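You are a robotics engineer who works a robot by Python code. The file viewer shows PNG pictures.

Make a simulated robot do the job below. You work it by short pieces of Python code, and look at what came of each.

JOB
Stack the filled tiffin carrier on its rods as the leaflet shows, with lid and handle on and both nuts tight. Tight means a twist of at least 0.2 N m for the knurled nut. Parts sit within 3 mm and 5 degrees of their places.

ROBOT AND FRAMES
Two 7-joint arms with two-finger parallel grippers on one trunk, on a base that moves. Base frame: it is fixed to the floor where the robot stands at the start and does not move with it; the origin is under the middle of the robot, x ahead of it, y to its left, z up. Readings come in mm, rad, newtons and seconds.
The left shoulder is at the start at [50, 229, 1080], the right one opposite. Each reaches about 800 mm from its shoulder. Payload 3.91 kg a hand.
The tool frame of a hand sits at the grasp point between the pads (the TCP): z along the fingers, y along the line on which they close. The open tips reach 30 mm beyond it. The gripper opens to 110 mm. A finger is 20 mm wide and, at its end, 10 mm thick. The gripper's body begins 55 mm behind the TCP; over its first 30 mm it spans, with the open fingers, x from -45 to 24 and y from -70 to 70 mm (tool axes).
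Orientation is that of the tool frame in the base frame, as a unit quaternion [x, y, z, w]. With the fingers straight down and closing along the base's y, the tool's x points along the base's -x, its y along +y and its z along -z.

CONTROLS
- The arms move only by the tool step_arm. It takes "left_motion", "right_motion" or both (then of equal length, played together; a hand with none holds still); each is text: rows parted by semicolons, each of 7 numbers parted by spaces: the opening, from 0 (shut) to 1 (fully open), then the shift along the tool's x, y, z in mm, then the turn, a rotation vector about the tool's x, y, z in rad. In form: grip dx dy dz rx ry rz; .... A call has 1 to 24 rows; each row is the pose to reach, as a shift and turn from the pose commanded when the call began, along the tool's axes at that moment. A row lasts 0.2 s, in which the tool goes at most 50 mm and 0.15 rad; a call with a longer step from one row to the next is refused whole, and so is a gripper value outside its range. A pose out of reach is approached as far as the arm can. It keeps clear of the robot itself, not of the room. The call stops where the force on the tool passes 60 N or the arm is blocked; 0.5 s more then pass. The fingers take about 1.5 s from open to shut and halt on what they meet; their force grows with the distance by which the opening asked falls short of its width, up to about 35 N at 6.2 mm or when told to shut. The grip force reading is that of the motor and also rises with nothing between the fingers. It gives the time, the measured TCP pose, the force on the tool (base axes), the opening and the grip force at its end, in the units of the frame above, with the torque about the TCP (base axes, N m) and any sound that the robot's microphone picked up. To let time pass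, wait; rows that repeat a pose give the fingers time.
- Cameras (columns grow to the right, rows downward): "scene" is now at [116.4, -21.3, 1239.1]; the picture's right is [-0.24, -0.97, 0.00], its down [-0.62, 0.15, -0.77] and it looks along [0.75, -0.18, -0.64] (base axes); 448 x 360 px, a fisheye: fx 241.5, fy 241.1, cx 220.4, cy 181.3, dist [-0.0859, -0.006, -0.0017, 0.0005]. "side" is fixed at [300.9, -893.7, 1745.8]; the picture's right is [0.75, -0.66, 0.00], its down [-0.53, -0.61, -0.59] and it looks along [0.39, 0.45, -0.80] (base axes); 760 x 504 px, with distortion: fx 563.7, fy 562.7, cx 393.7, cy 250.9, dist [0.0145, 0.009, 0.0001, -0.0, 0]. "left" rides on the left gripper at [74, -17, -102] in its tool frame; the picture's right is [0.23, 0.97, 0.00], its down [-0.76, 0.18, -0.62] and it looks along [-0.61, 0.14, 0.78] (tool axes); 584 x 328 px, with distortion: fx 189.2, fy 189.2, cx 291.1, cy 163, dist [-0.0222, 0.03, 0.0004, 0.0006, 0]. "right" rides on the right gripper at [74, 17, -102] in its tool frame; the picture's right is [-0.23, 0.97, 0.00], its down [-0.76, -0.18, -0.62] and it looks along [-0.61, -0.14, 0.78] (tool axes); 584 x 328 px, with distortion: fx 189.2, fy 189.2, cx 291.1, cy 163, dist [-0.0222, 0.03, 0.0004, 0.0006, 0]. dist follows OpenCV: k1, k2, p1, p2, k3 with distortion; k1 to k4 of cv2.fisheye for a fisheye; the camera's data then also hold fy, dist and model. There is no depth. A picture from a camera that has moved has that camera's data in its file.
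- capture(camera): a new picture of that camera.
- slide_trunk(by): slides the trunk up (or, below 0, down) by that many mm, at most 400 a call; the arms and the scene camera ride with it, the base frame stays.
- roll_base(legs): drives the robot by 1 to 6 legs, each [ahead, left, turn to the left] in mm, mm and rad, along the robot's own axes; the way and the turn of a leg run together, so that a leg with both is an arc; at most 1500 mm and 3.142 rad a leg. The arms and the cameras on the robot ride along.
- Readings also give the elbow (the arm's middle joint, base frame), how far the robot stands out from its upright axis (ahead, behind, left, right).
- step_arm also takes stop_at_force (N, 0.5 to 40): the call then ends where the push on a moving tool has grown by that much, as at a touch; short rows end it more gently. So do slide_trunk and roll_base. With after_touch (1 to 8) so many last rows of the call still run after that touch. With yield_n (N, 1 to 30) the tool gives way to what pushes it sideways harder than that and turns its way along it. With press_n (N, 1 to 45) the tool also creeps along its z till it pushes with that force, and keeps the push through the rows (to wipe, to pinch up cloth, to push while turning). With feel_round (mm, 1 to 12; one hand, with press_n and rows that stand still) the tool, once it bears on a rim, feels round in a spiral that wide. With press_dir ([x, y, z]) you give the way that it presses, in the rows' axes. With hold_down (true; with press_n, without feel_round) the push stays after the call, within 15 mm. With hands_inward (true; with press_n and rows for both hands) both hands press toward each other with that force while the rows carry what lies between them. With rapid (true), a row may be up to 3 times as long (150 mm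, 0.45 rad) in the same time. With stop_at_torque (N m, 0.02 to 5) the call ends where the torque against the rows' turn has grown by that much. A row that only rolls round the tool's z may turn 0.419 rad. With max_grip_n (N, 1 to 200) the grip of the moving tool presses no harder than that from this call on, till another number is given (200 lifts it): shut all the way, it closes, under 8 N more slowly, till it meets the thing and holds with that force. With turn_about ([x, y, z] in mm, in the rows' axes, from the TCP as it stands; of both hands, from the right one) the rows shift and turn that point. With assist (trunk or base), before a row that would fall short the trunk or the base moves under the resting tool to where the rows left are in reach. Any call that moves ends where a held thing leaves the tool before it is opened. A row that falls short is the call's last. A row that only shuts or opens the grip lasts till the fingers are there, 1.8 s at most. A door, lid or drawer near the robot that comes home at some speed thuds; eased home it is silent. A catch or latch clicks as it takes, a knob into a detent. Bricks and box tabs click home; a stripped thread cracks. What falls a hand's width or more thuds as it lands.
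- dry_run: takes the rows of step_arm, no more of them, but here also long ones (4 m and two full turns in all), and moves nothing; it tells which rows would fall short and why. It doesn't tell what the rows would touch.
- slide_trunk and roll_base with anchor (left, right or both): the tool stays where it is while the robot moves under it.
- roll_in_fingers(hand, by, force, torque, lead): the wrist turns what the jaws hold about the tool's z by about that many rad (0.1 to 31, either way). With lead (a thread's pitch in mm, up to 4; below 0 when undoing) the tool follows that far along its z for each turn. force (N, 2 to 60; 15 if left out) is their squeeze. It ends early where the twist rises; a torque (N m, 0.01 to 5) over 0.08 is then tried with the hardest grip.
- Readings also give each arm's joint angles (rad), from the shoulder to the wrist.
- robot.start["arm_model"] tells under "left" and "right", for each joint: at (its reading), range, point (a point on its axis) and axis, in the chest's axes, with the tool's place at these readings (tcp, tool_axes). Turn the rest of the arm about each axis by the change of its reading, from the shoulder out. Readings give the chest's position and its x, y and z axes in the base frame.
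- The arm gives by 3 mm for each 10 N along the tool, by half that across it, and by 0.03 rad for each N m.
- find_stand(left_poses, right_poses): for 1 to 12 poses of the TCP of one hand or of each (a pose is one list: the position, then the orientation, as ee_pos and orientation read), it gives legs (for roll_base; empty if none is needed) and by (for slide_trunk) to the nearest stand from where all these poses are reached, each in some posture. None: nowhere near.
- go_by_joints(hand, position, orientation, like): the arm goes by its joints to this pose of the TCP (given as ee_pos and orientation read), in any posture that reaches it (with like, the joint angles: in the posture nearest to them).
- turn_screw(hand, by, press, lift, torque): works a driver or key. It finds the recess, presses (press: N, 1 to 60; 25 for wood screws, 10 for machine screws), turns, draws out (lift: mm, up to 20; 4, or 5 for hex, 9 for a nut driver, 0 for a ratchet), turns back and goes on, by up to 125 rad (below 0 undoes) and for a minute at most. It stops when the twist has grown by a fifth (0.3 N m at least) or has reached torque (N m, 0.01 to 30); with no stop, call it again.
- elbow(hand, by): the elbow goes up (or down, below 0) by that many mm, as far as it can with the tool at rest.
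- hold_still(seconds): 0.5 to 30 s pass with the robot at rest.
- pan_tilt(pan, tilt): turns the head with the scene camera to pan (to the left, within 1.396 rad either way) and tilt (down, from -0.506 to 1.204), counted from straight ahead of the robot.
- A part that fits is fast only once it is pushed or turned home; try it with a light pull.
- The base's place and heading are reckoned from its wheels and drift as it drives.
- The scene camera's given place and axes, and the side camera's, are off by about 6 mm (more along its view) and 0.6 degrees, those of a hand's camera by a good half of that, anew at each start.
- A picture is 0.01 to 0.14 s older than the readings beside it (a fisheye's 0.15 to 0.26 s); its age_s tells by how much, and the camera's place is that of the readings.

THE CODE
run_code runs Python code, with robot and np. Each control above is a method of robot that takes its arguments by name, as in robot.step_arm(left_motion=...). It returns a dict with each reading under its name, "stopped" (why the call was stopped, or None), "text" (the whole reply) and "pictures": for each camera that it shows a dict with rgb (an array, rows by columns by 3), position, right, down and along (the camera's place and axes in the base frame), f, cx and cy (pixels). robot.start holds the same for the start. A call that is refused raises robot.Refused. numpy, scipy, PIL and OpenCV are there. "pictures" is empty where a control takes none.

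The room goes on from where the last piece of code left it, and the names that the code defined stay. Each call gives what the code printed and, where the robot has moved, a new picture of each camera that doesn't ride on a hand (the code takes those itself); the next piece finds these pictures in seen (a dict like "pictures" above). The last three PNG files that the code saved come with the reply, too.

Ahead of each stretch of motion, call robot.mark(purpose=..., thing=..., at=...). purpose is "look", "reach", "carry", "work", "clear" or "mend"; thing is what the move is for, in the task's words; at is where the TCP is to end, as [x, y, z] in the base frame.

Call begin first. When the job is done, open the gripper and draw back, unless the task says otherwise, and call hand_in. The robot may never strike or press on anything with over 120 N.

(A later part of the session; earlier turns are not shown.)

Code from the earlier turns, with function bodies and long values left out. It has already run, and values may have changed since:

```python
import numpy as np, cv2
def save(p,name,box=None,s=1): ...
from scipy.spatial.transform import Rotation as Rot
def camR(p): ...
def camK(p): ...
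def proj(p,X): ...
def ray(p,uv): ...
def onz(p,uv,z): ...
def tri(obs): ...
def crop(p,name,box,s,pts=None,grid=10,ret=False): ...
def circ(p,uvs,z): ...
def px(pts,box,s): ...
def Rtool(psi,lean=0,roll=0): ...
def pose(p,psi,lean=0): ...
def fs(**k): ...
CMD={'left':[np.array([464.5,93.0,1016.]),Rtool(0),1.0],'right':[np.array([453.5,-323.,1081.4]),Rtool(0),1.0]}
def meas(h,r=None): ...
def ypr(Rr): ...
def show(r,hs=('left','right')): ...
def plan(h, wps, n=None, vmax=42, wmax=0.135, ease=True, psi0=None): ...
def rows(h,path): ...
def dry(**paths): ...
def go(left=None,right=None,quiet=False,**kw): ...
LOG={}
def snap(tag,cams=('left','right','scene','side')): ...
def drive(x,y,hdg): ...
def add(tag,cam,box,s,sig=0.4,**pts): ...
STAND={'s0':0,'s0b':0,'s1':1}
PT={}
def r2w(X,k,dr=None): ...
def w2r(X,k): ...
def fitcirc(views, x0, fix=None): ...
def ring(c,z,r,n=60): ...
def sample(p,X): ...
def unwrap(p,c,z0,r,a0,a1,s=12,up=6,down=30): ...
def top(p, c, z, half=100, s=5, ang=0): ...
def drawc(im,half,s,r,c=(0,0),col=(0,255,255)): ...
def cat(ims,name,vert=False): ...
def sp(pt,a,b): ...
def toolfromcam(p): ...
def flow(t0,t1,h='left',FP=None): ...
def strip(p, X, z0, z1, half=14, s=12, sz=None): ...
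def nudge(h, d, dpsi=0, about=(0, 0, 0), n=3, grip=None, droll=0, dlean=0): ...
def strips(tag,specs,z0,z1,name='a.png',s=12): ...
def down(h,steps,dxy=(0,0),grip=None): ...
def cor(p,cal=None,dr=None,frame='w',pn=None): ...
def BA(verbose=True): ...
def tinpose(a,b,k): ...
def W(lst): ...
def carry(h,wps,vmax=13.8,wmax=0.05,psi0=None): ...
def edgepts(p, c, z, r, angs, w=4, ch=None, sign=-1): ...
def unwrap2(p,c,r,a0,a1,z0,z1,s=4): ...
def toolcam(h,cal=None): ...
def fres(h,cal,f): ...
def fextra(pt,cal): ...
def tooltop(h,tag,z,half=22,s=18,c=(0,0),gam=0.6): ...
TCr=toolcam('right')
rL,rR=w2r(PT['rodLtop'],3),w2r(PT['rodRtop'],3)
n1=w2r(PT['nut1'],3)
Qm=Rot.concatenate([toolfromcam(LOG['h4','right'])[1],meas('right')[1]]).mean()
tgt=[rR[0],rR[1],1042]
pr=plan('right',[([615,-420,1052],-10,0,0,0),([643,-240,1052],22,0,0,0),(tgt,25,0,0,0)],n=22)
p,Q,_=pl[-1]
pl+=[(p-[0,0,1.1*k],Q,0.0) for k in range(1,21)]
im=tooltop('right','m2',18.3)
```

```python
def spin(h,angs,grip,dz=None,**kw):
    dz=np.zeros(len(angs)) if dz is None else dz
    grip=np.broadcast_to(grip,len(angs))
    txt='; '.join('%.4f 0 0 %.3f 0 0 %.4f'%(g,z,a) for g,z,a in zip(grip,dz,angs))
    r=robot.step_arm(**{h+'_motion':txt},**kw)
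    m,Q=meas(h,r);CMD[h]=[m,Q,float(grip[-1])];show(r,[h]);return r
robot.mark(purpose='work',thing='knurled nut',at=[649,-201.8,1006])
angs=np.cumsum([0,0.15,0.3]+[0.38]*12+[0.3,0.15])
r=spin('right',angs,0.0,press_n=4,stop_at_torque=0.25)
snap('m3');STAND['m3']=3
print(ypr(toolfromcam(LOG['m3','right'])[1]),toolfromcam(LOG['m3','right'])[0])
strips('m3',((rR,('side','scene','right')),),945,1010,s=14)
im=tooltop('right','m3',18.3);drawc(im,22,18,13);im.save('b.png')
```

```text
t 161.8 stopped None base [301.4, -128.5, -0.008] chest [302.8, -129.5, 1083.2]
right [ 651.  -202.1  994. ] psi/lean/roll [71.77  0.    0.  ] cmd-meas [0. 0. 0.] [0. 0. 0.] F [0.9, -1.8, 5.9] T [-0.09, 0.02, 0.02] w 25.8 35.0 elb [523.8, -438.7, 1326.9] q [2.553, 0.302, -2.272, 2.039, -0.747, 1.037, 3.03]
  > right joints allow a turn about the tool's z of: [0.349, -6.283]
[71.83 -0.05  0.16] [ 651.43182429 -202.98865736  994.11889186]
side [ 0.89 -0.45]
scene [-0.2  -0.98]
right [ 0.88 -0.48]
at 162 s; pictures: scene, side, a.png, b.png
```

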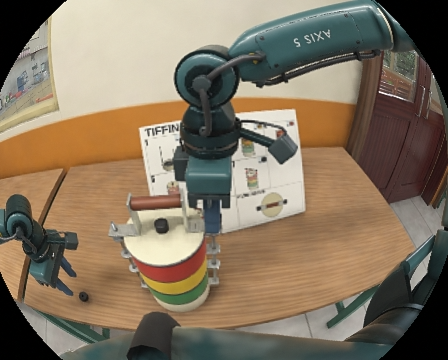

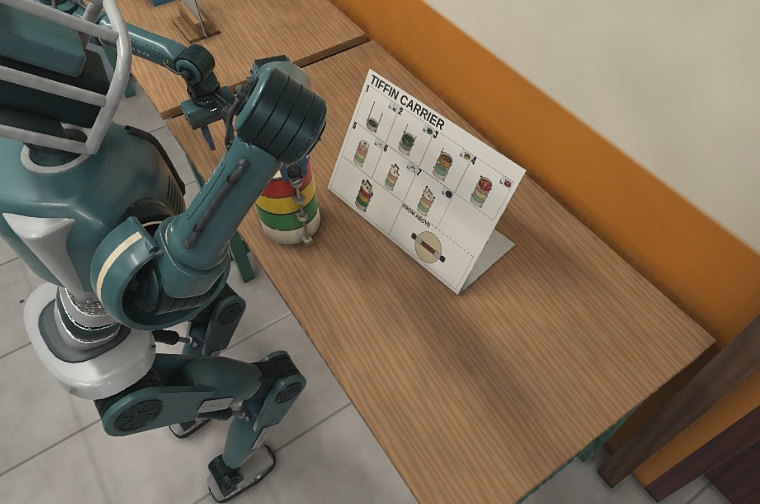

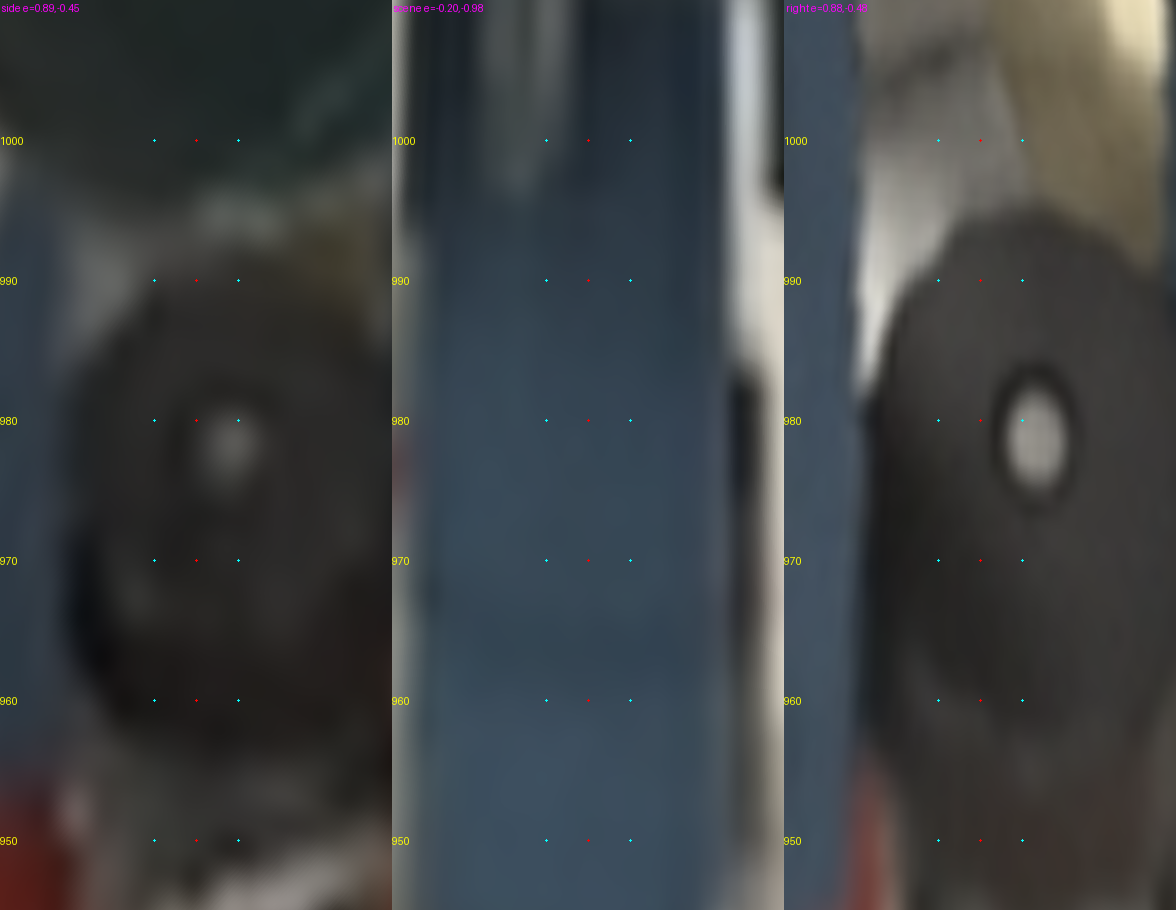

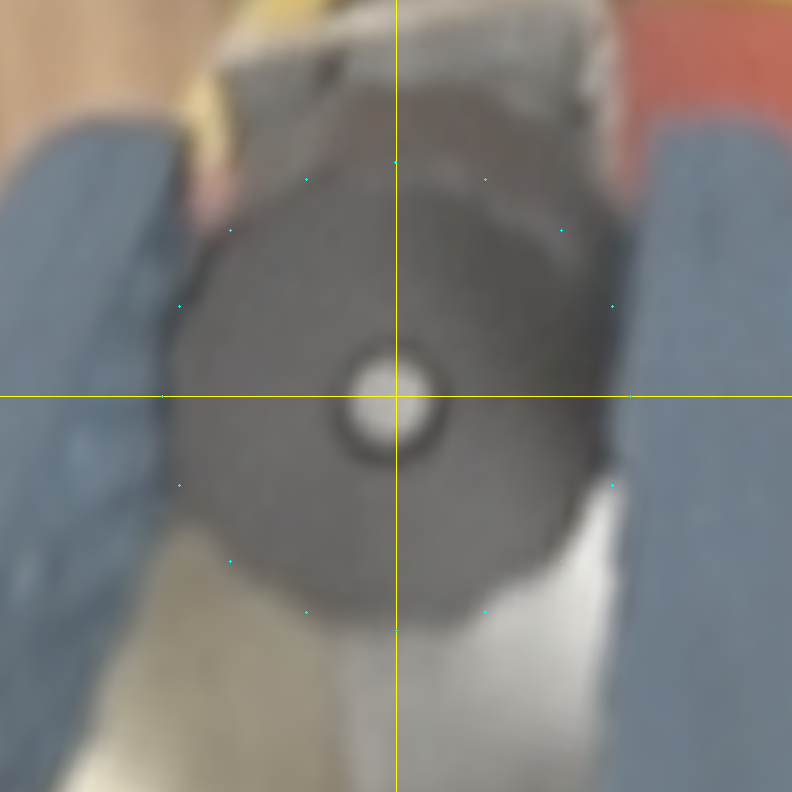

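```python
def onx(p,uv,x):
    d=ray(p,uv);o=p['position'];return o+d*((x-o[0])/d[:,0])[:,None]
for x in(10,12): print((onx(TCr,px([(715,510),(742,635),(800,645),(830,750),(868,860),(915,1020)],(230,60),8),x)-[0,12.9,0]).round(1))
print(onz(TCr,px([(912,733),(941,742)],(230,60),8),1042.4-1024.5))
crop(LOG['m3','scene'],'b.png',(90,160,240,280),8)
crop(LOG['m3','side'],'a.png',(230,130,340,260),7)
```

```text
[[ 10.   11.1  23.6]
 [ 10.   10.6   2.2]
 [ 10.   14.6  -0.8]
 [ 10.   14.4 -14.7]
 [ 10.   14.6 -26.8]
 [ 10.   14.3 -40.8]]
[[ 12.   10.9  19.8]
 [ 12.   10.4  -0.9]
 [ 12.   14.3  -3.9]
 [ 12.   14.1 -17.3]
 [ 12.   14.2 -29. ]
 [ 12.   14.  -42.7]]
[[-14.45149596  38.94766396  17.9       ]
 [-16.15504605  41.61240355  17.9       ]]
at 162 s; pictures: b.png, a.png
```

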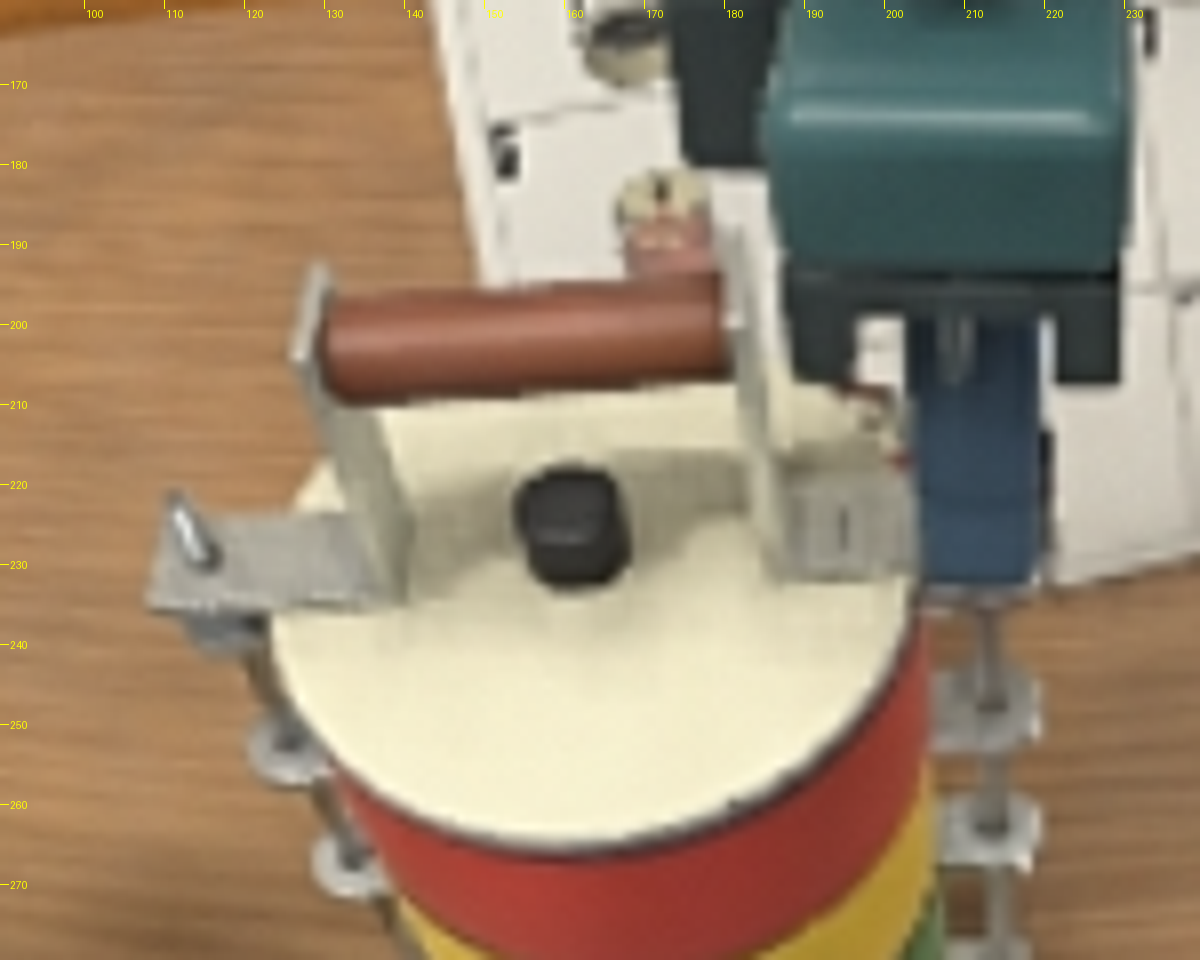

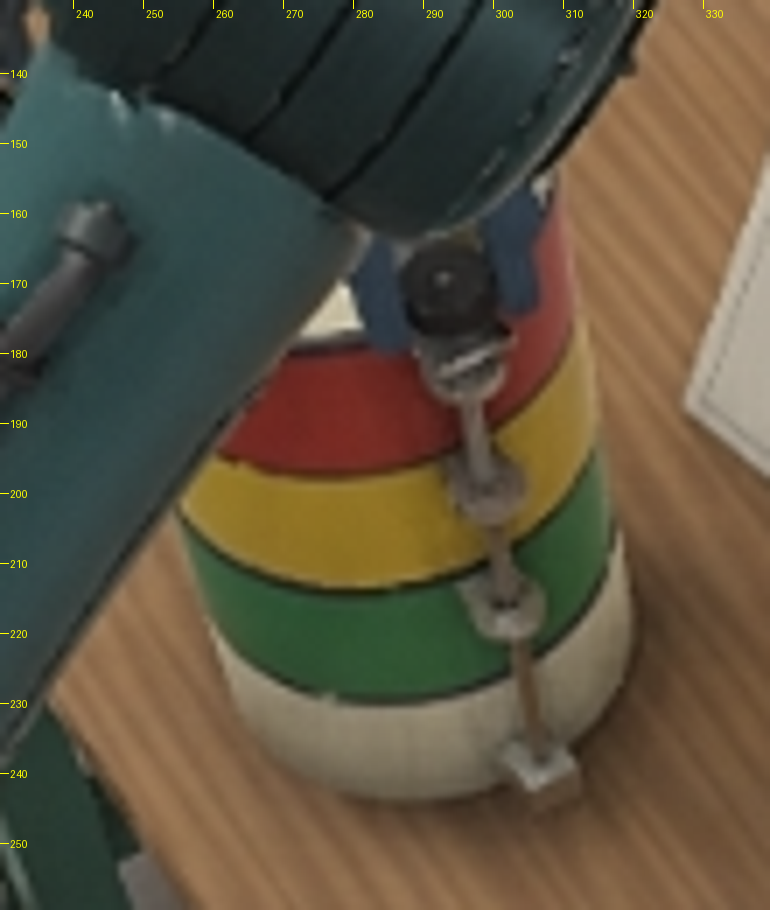

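```python
robot.mark(purpose='work',thing='knurled nut',at=[650,-202,994])
angs=-np.cumsum([0,0,0.2,0.39,0.39,0.39,0.39,0.39,0.39,0.39,0.21])
r=spin('right',angs,0.32,dz=[-1.8]*len(angs))
snap('m4');STAND['m4']=3
print(ypr(toolfromcam(LOG['m4','right'])[1]),toolfromcam(LOG['m4','right'])[0])
im=tooltop('right','m4',18.3);drawc(im,22,18,13);im.save('b.png')
```

```text
t 164.5 stopped None base [301.3, -128.5, -0.008] chest [302.8, -129.3, 1083.8]
right [ 650.7 -201.6  994.4] psi/lean/roll [-107.57    0.05   -0.32] cmd-meas [0. 0. 0.] [0. 0. 0.] F [0.8, 0.1, 0.1] T [-0.01, 0.0, 0.01] w 34.9 0.0 elb [596.8, -494.9, 1217.5] q [2.094, 0.51, -1.775, 2.04, -1.14, 1.431, 0.182]
  > right joints allow a turn about the tool's z of: [3.491, -3.316]
[-107.6    -0.08   -0.12] [ 650.28479355 -201.89415838  994.76532337]
at 164 s; pictures: scene, side, b.png
```

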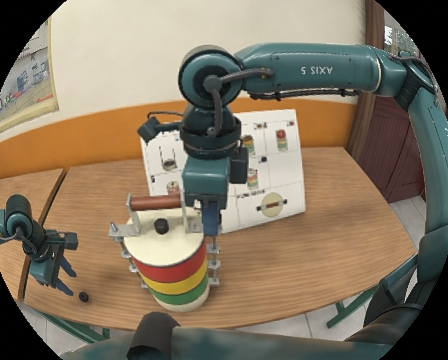

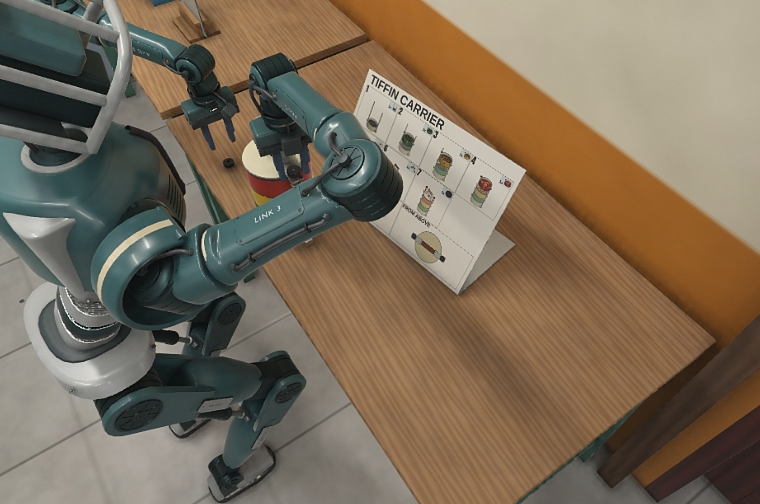

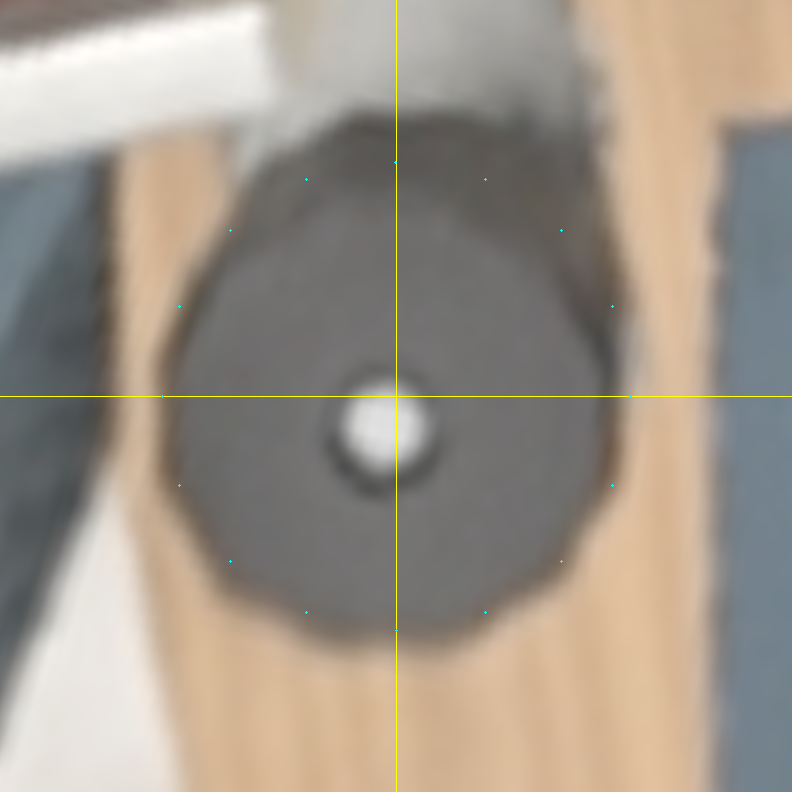

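```python
r=robot.step_arm(right_motion='0.31 -1.2 -0.3 0 0 0 0')
r=robot.roll_in_fingers(hand='right',by=6.3,force=15,torque=0.3,lead=1.0)
m,Q=meas('right',r);CMD['right']=[m,Q,r['right_gripper_width']/110];show(r,['right'])
snap('m5');STAND['m5']=3
print(ypr(toolfromcam(LOG['m5','right'])[1]),toolfromcam(LOG['m5','right'])[0])
im=tooltop('right','m5',18.3);drawc(im,22,18,13);im.save('b.png')
crop(LOG['m5','scene'],'a.png',(90,160,240,280),8)
```

```text
t 183.9 stopped None base [301.3, -128.5, -0.008] chest [302.8, -129.3, 1083.4]
right [ 650.8 -202.3  993.4] psi/lean/roll [72.02  0.03 -0.16] cmd-meas [0. 0. 0.] [0. 0. 0.] F [-0.2, -0.5, 0.2] T [-0.01, 0.0, -0.03] w 41.5 0.1 elb [526.0, -435.8, 1327.2] q [2.566, 0.29, -2.29, 2.037, -0.724, 1.025, 3.007]
  > fingers rolled: 6.283
  > strokes: 3
[72.04  0.17 -0.04] [ 651.22500292 -203.41437411  993.56754575]
at 184 s; pictures: scene, side, b.png, a.png
```

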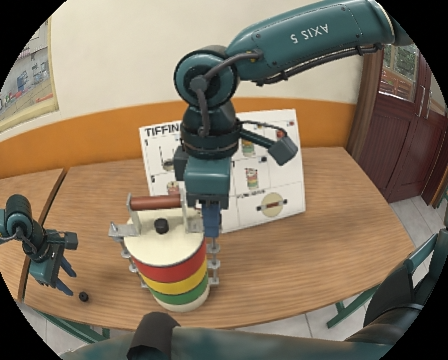

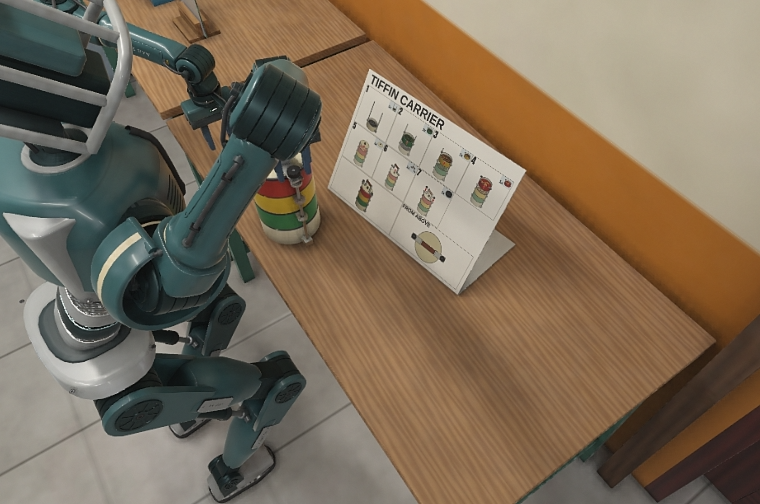

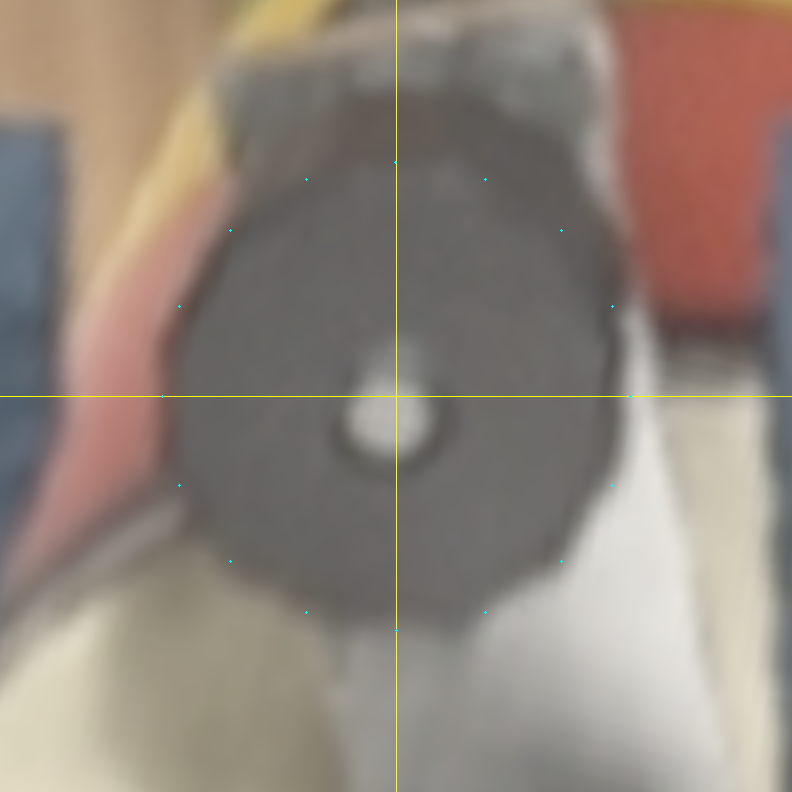

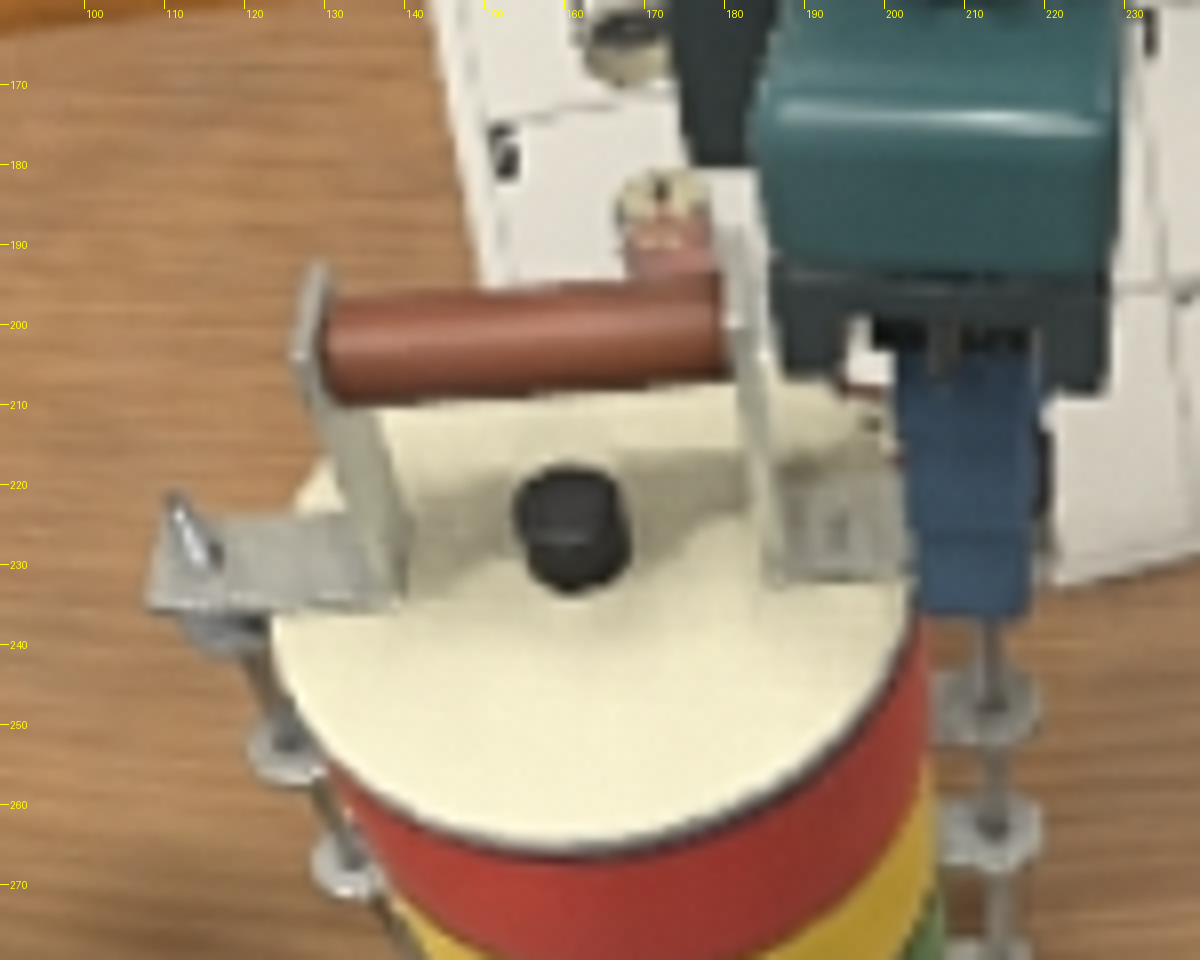

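```python
robot.mark(purpose='work',thing='knurled nut',at=[650.8,-202.3,991])
r=robot.roll_in_fingers(hand='right',by=19,force=15,torque=0.3,lead=1.0)
m,Q=meas('right',r);CMD['right']=[m,Q,r['right_gripper_width']/110];show(r,['right'])
snap('m6');STAND['m6']=3
print(ypr(toolfromcam(LOG['m6','right'])[1]),toolfromcam(LOG['m6','right'])[0])
im=tooltop('right','m6',18.3);drawc(im,22,18,13);im.save('b.png')
crop(LOG['m6','scene'],'a.png',(90,160,240,280),8)
```

```text
t 243.4 stopped None base [301.3, -128.5, -0.008] chest [302.8, -129.3, 1082.9]
right [ 650.8 -201.5  992.3] psi/lean/roll [71.77 -0.5  -0.49] cmd-meas [0. 0. 0.] [0. 0. 0.] F [-0.7, -0.3, 0.1] T [0.0, 0.04, -0.01] w 41.5 0.1 elb [525.4, -436.5, 1327.8] q [2.56, 0.295, -2.292, 2.04, -0.724, 1.018, 3.009]
  > fingers rolled: 15.708
  > strokes: 6
[71.73 -0.46 -0.43] [ 650.26388852 -201.9474139   992.56747045]
at 243 s; pictures: scene, side, b.png, a.png
```

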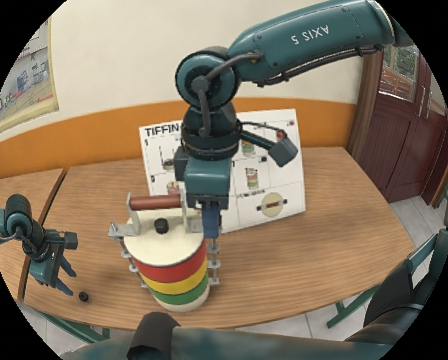

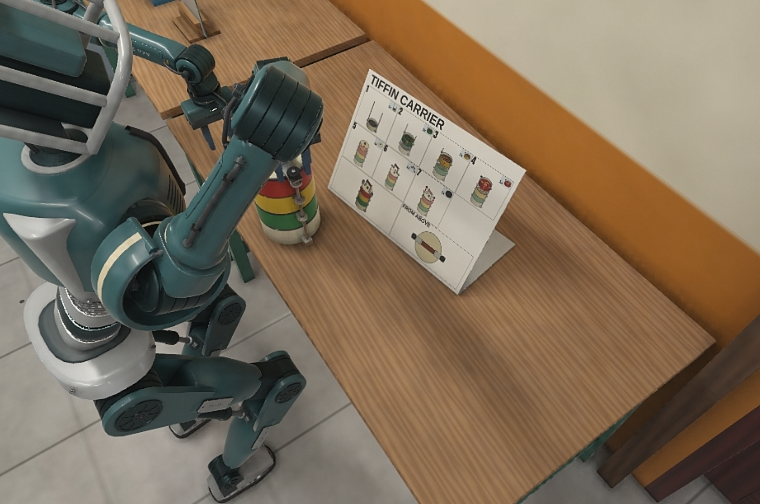

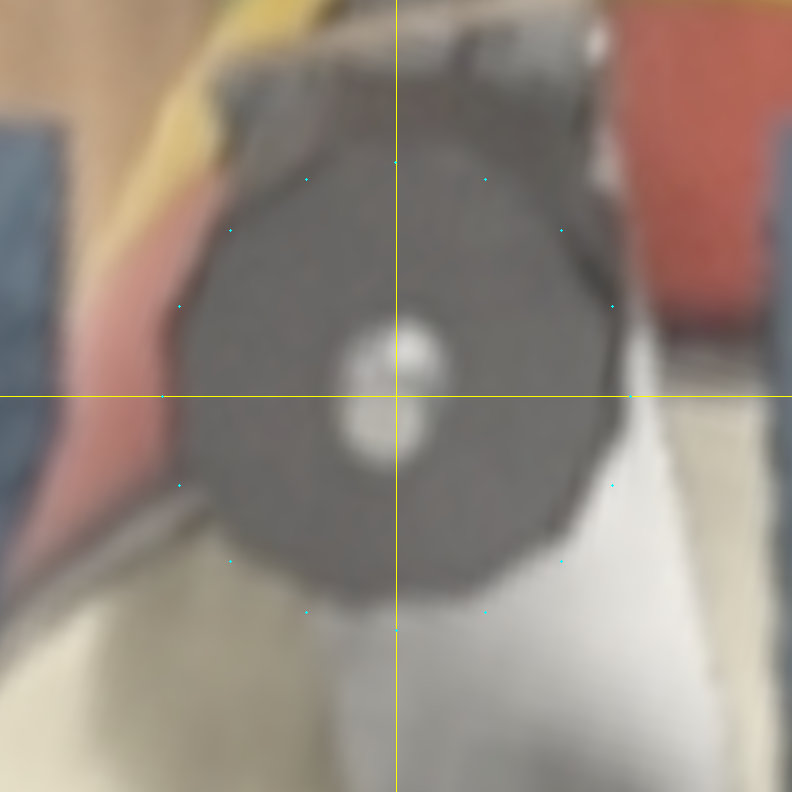

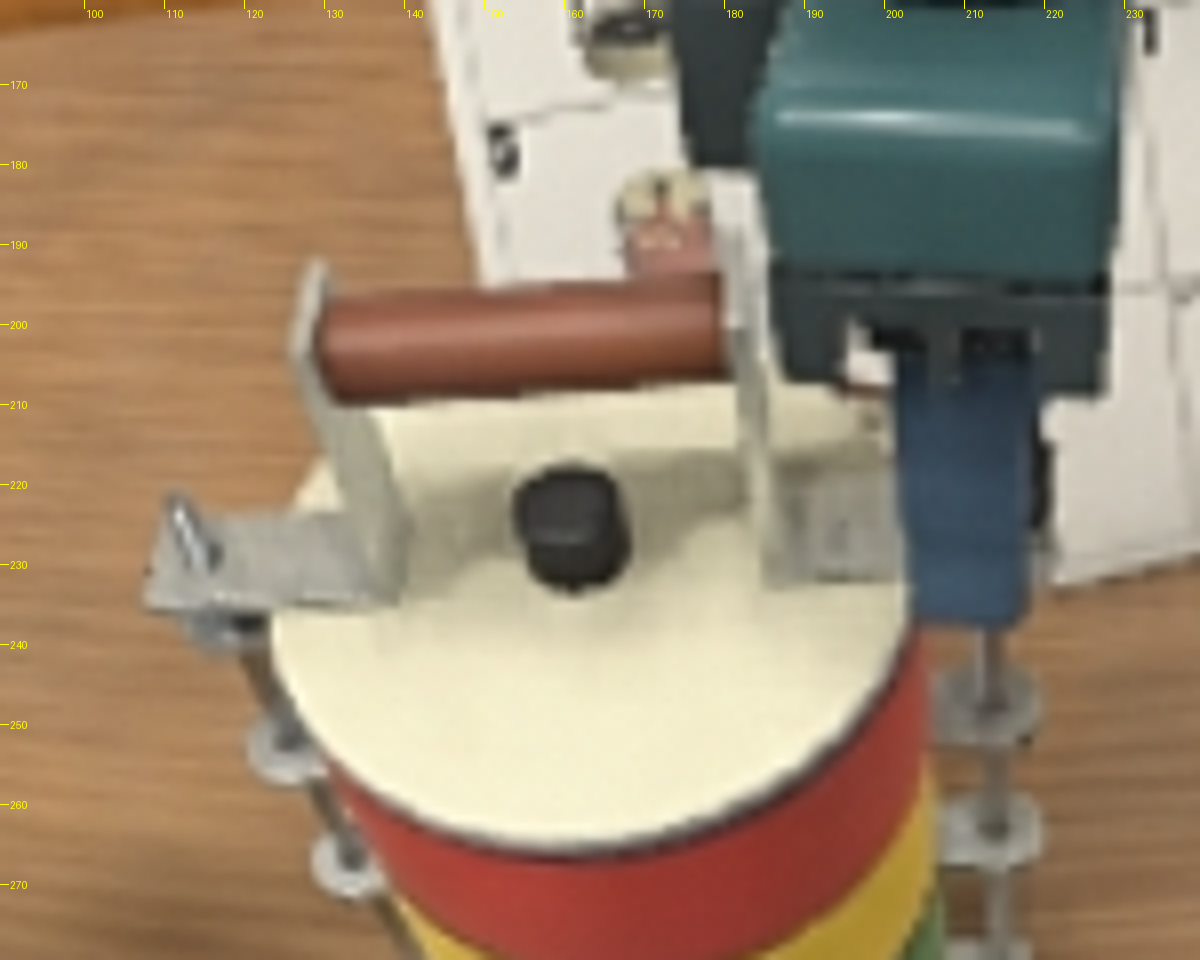

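```python
print(r['text'][-300:])
X=np.array([650.5,-202,976.])
ims=[]
for t in('m3','m5','m6'):
    p=dict(cor(LOG[t,'side'],frame=3));p['rgb']=(255*(np.asarray(p['rgb'])/255.)**0.6).astype(np.uint8)
    ims.append(strip(p,X,925,995,half=20,s=12)[0])
cat(ims,'a.png')
cat([tooltop('right',t,18.3,half=24,s=12,c=(4,0)) for t in('m3','m5','m6')],'b.png')
```

```text
avel left (down, up): [-302.0, 201.0]
robot x, y, heading: [301.3, -128.5, -0.008]
stands out: [410.0, 295.0, 573.0, 371.0]
chest position: [302.8, -129.3, 1082.9]
chest axes: [[1.0, -0.0071, 0.0], [0.0071, 1.0, 0.0], [0.0, 0.0, 1.0]]
head pan, tilt: [-0.241, 0.696]
fingers rolled: 15.708
strokes: 6
at 243 s; pictures: a.png, b.png
```

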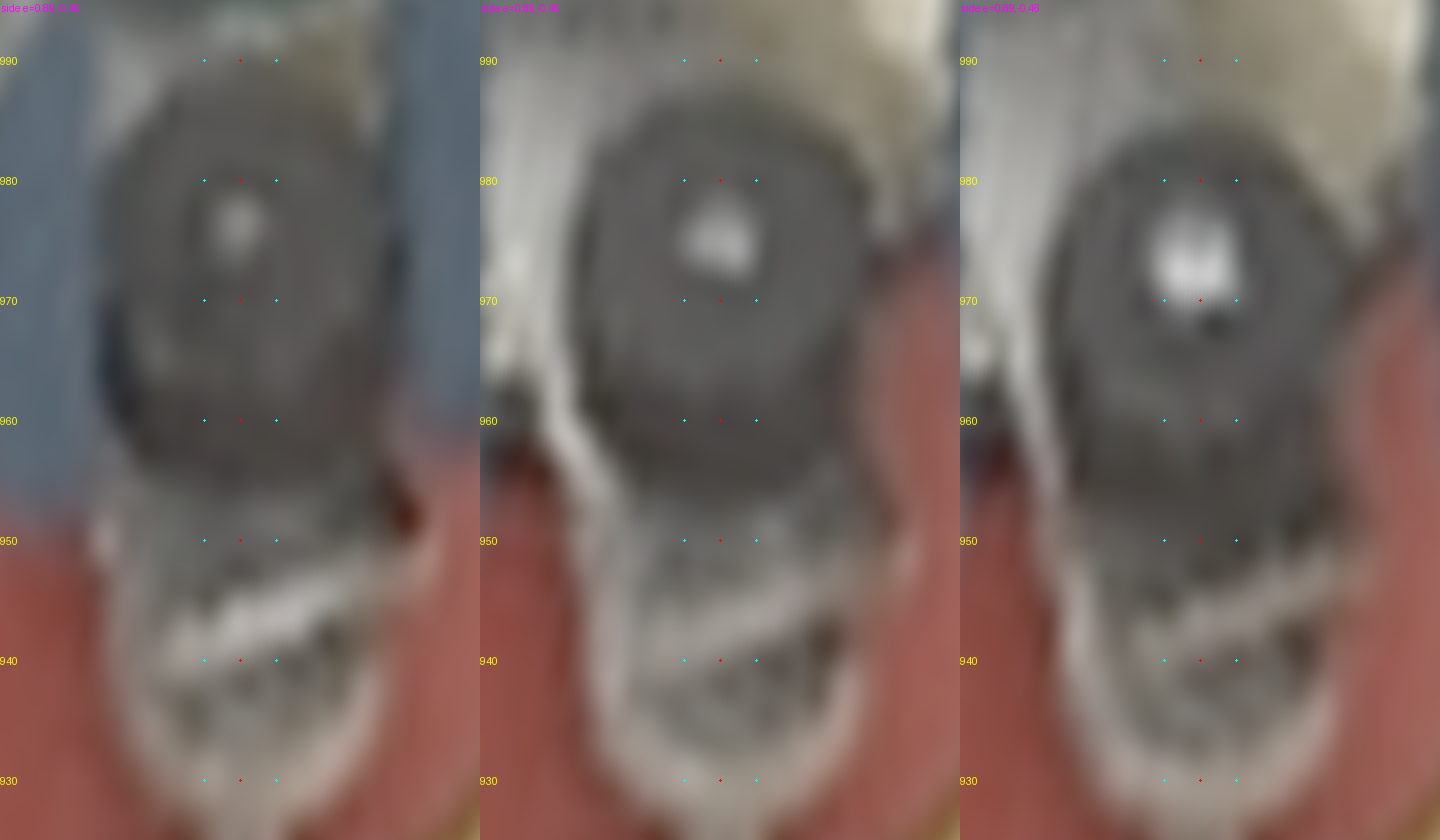

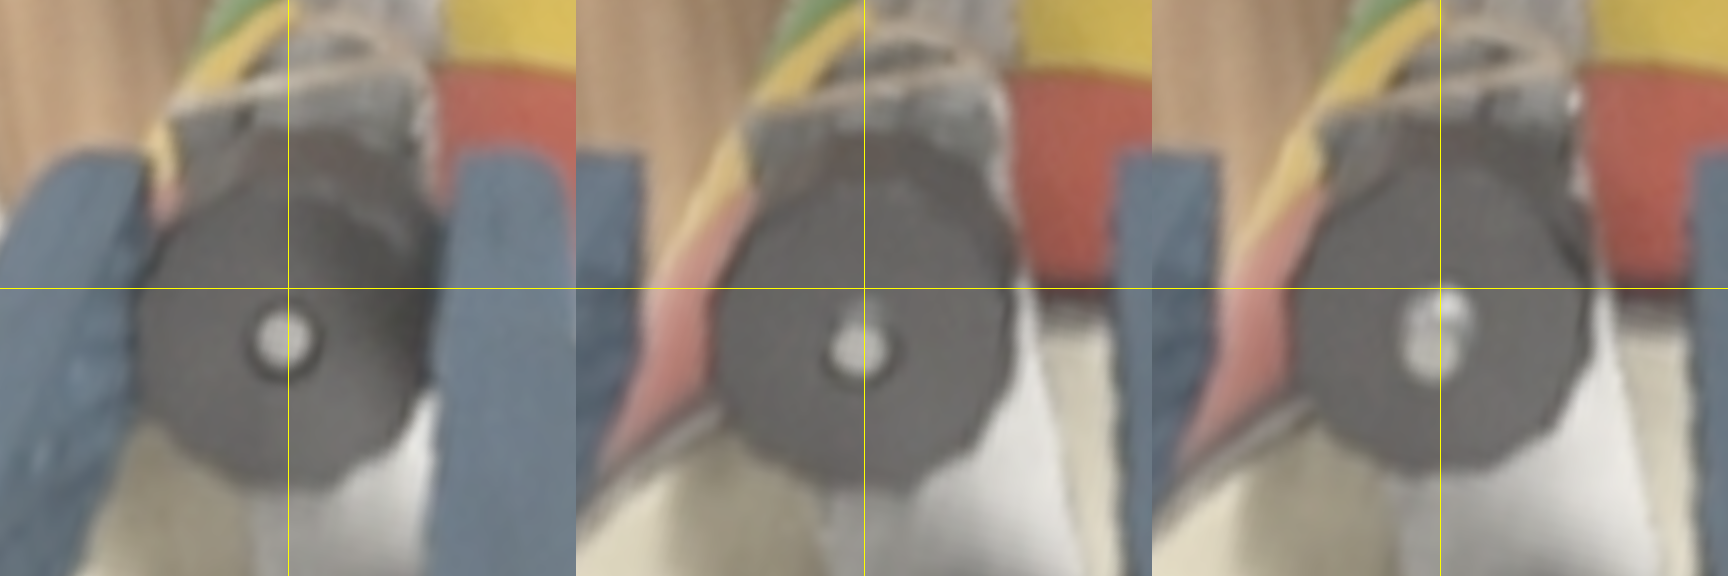

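```python
r=robot.roll_in_fingers(hand='right',by=9.4,force=15,torque=0.3,lead=1.0)
m,Q=meas('right',r);CMD['right']=[m,Q,r['right_gripper_width']/110];show(r,['right'])
snap('m7');STAND['m7']=3
print(ypr(toolfromcam(LOG['m7','right'])[1]),toolfromcam(LOG['m7','right'])[0])
im=tooltop('right','m7',18.3);drawc(im,22,18,13);im.save('b.png')
crop(LOG['m7','scene'],'a.png',(90,160,240,280),8)
```

```text
t 313.7 stopped the twist at the wrist rose to the torque asked for base [301.3, -128.5, -0.008] chest [303.0, -129.5, 1082.9]
right [ 649.7 -204.7  992.5] psi/lean/roll [134.97  -1.09   0.54] cmd-meas [0. 0. 0.] [0. 0. 0.] F [1.5, -1.6, -0.4] T [0.08, 0.05, -0.08] w 61.7 0.0 elb [567.2, -488.3, 1261.5] q [2.288, 0.473, -1.991, 2.051, -1.002, 1.248, 2.129]
  > fingers rolled: 8.709
  > strokes: 8
  > stopped: the twist at the wrist rose to the torque asked for
[134.9   -1.02   0.61] [ 649.1892007  -204.25499594  992.61770178]
at 314 s; pictures: scene, side, b.png, a.png
```

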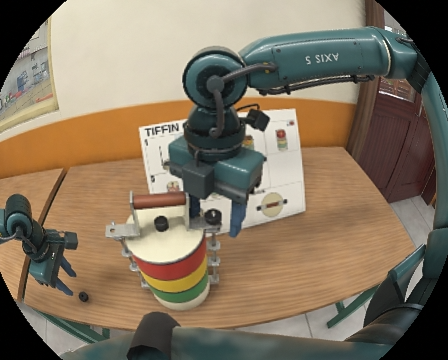

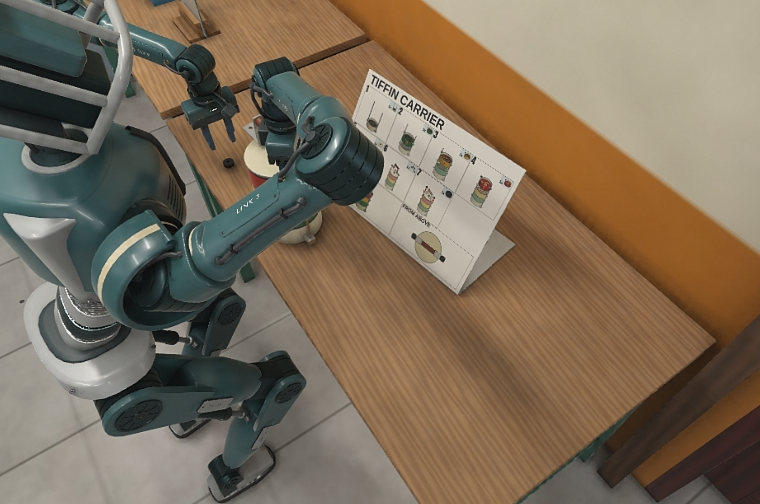

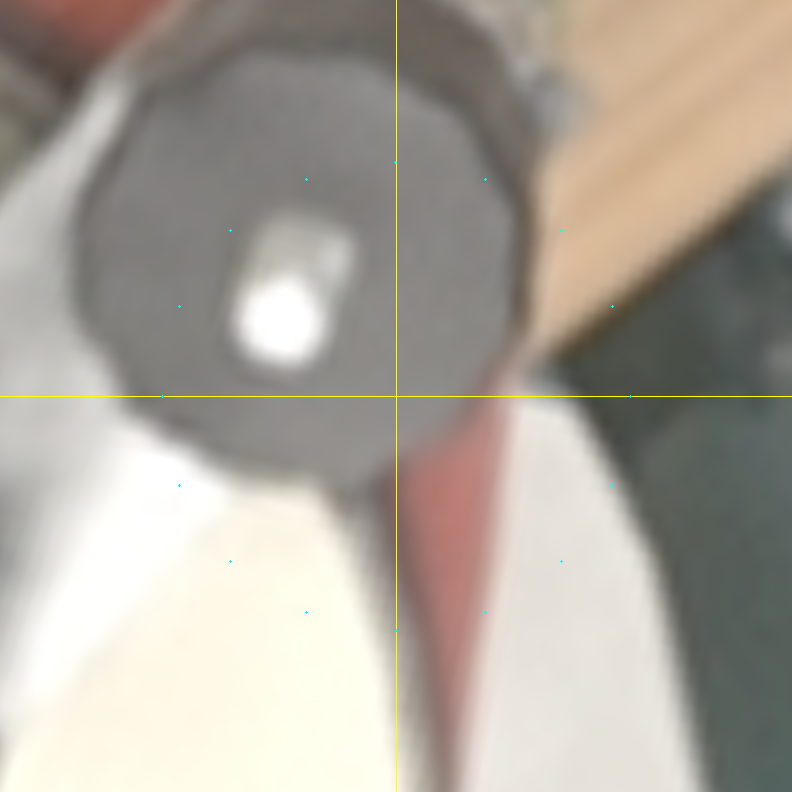

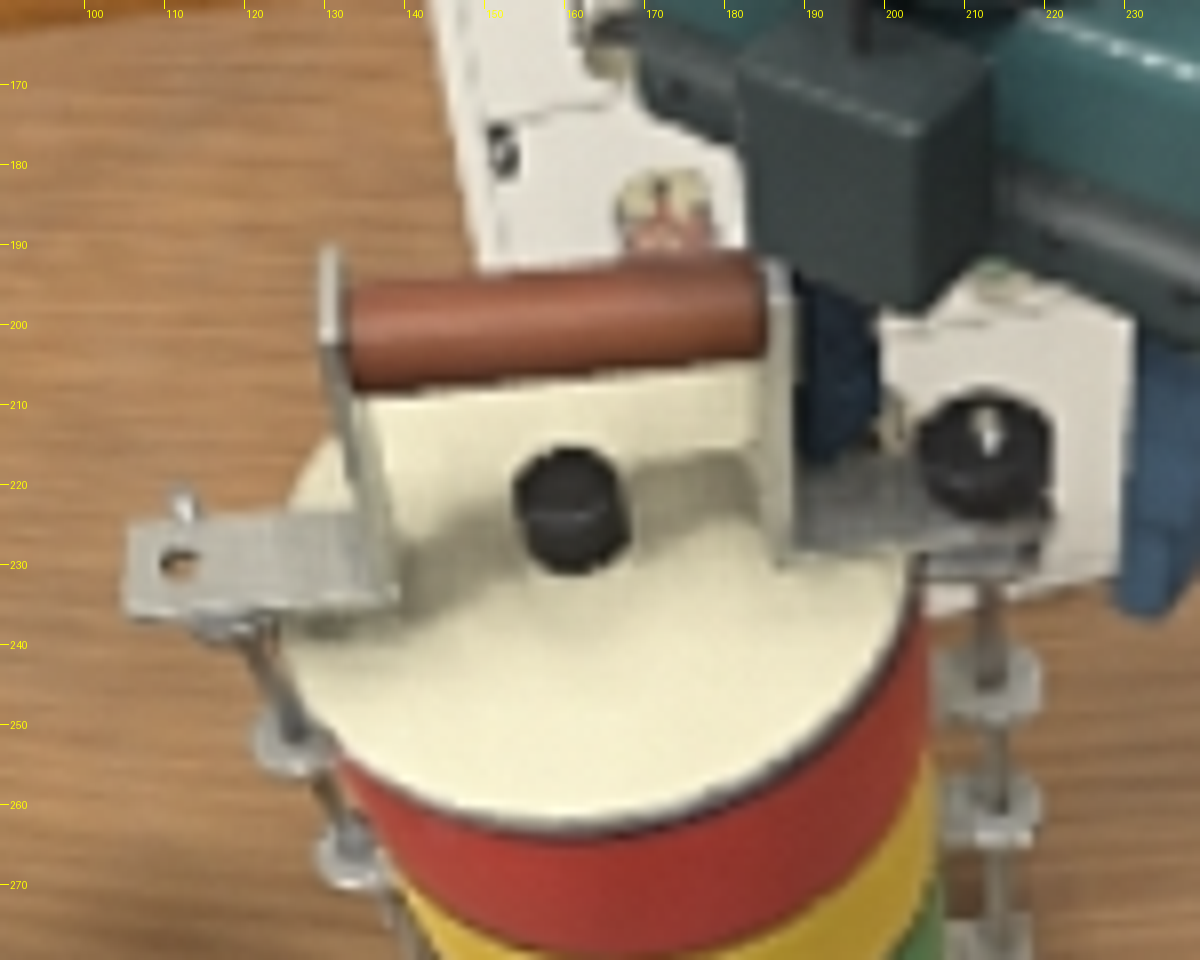

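```python
snap('n0',('scene','side','right','left')); STAND['n0']=3
a=crop(LOG['n0','scene'],'a.png',(90,140,260,290),7)
b=crop(LOG['n0','side'],'b.png',(230,100,330,200),10)
save(LOG['n0','right'],'c.png') if False else None
```

```text
at 314 s; pictures: a.png, b.png
```

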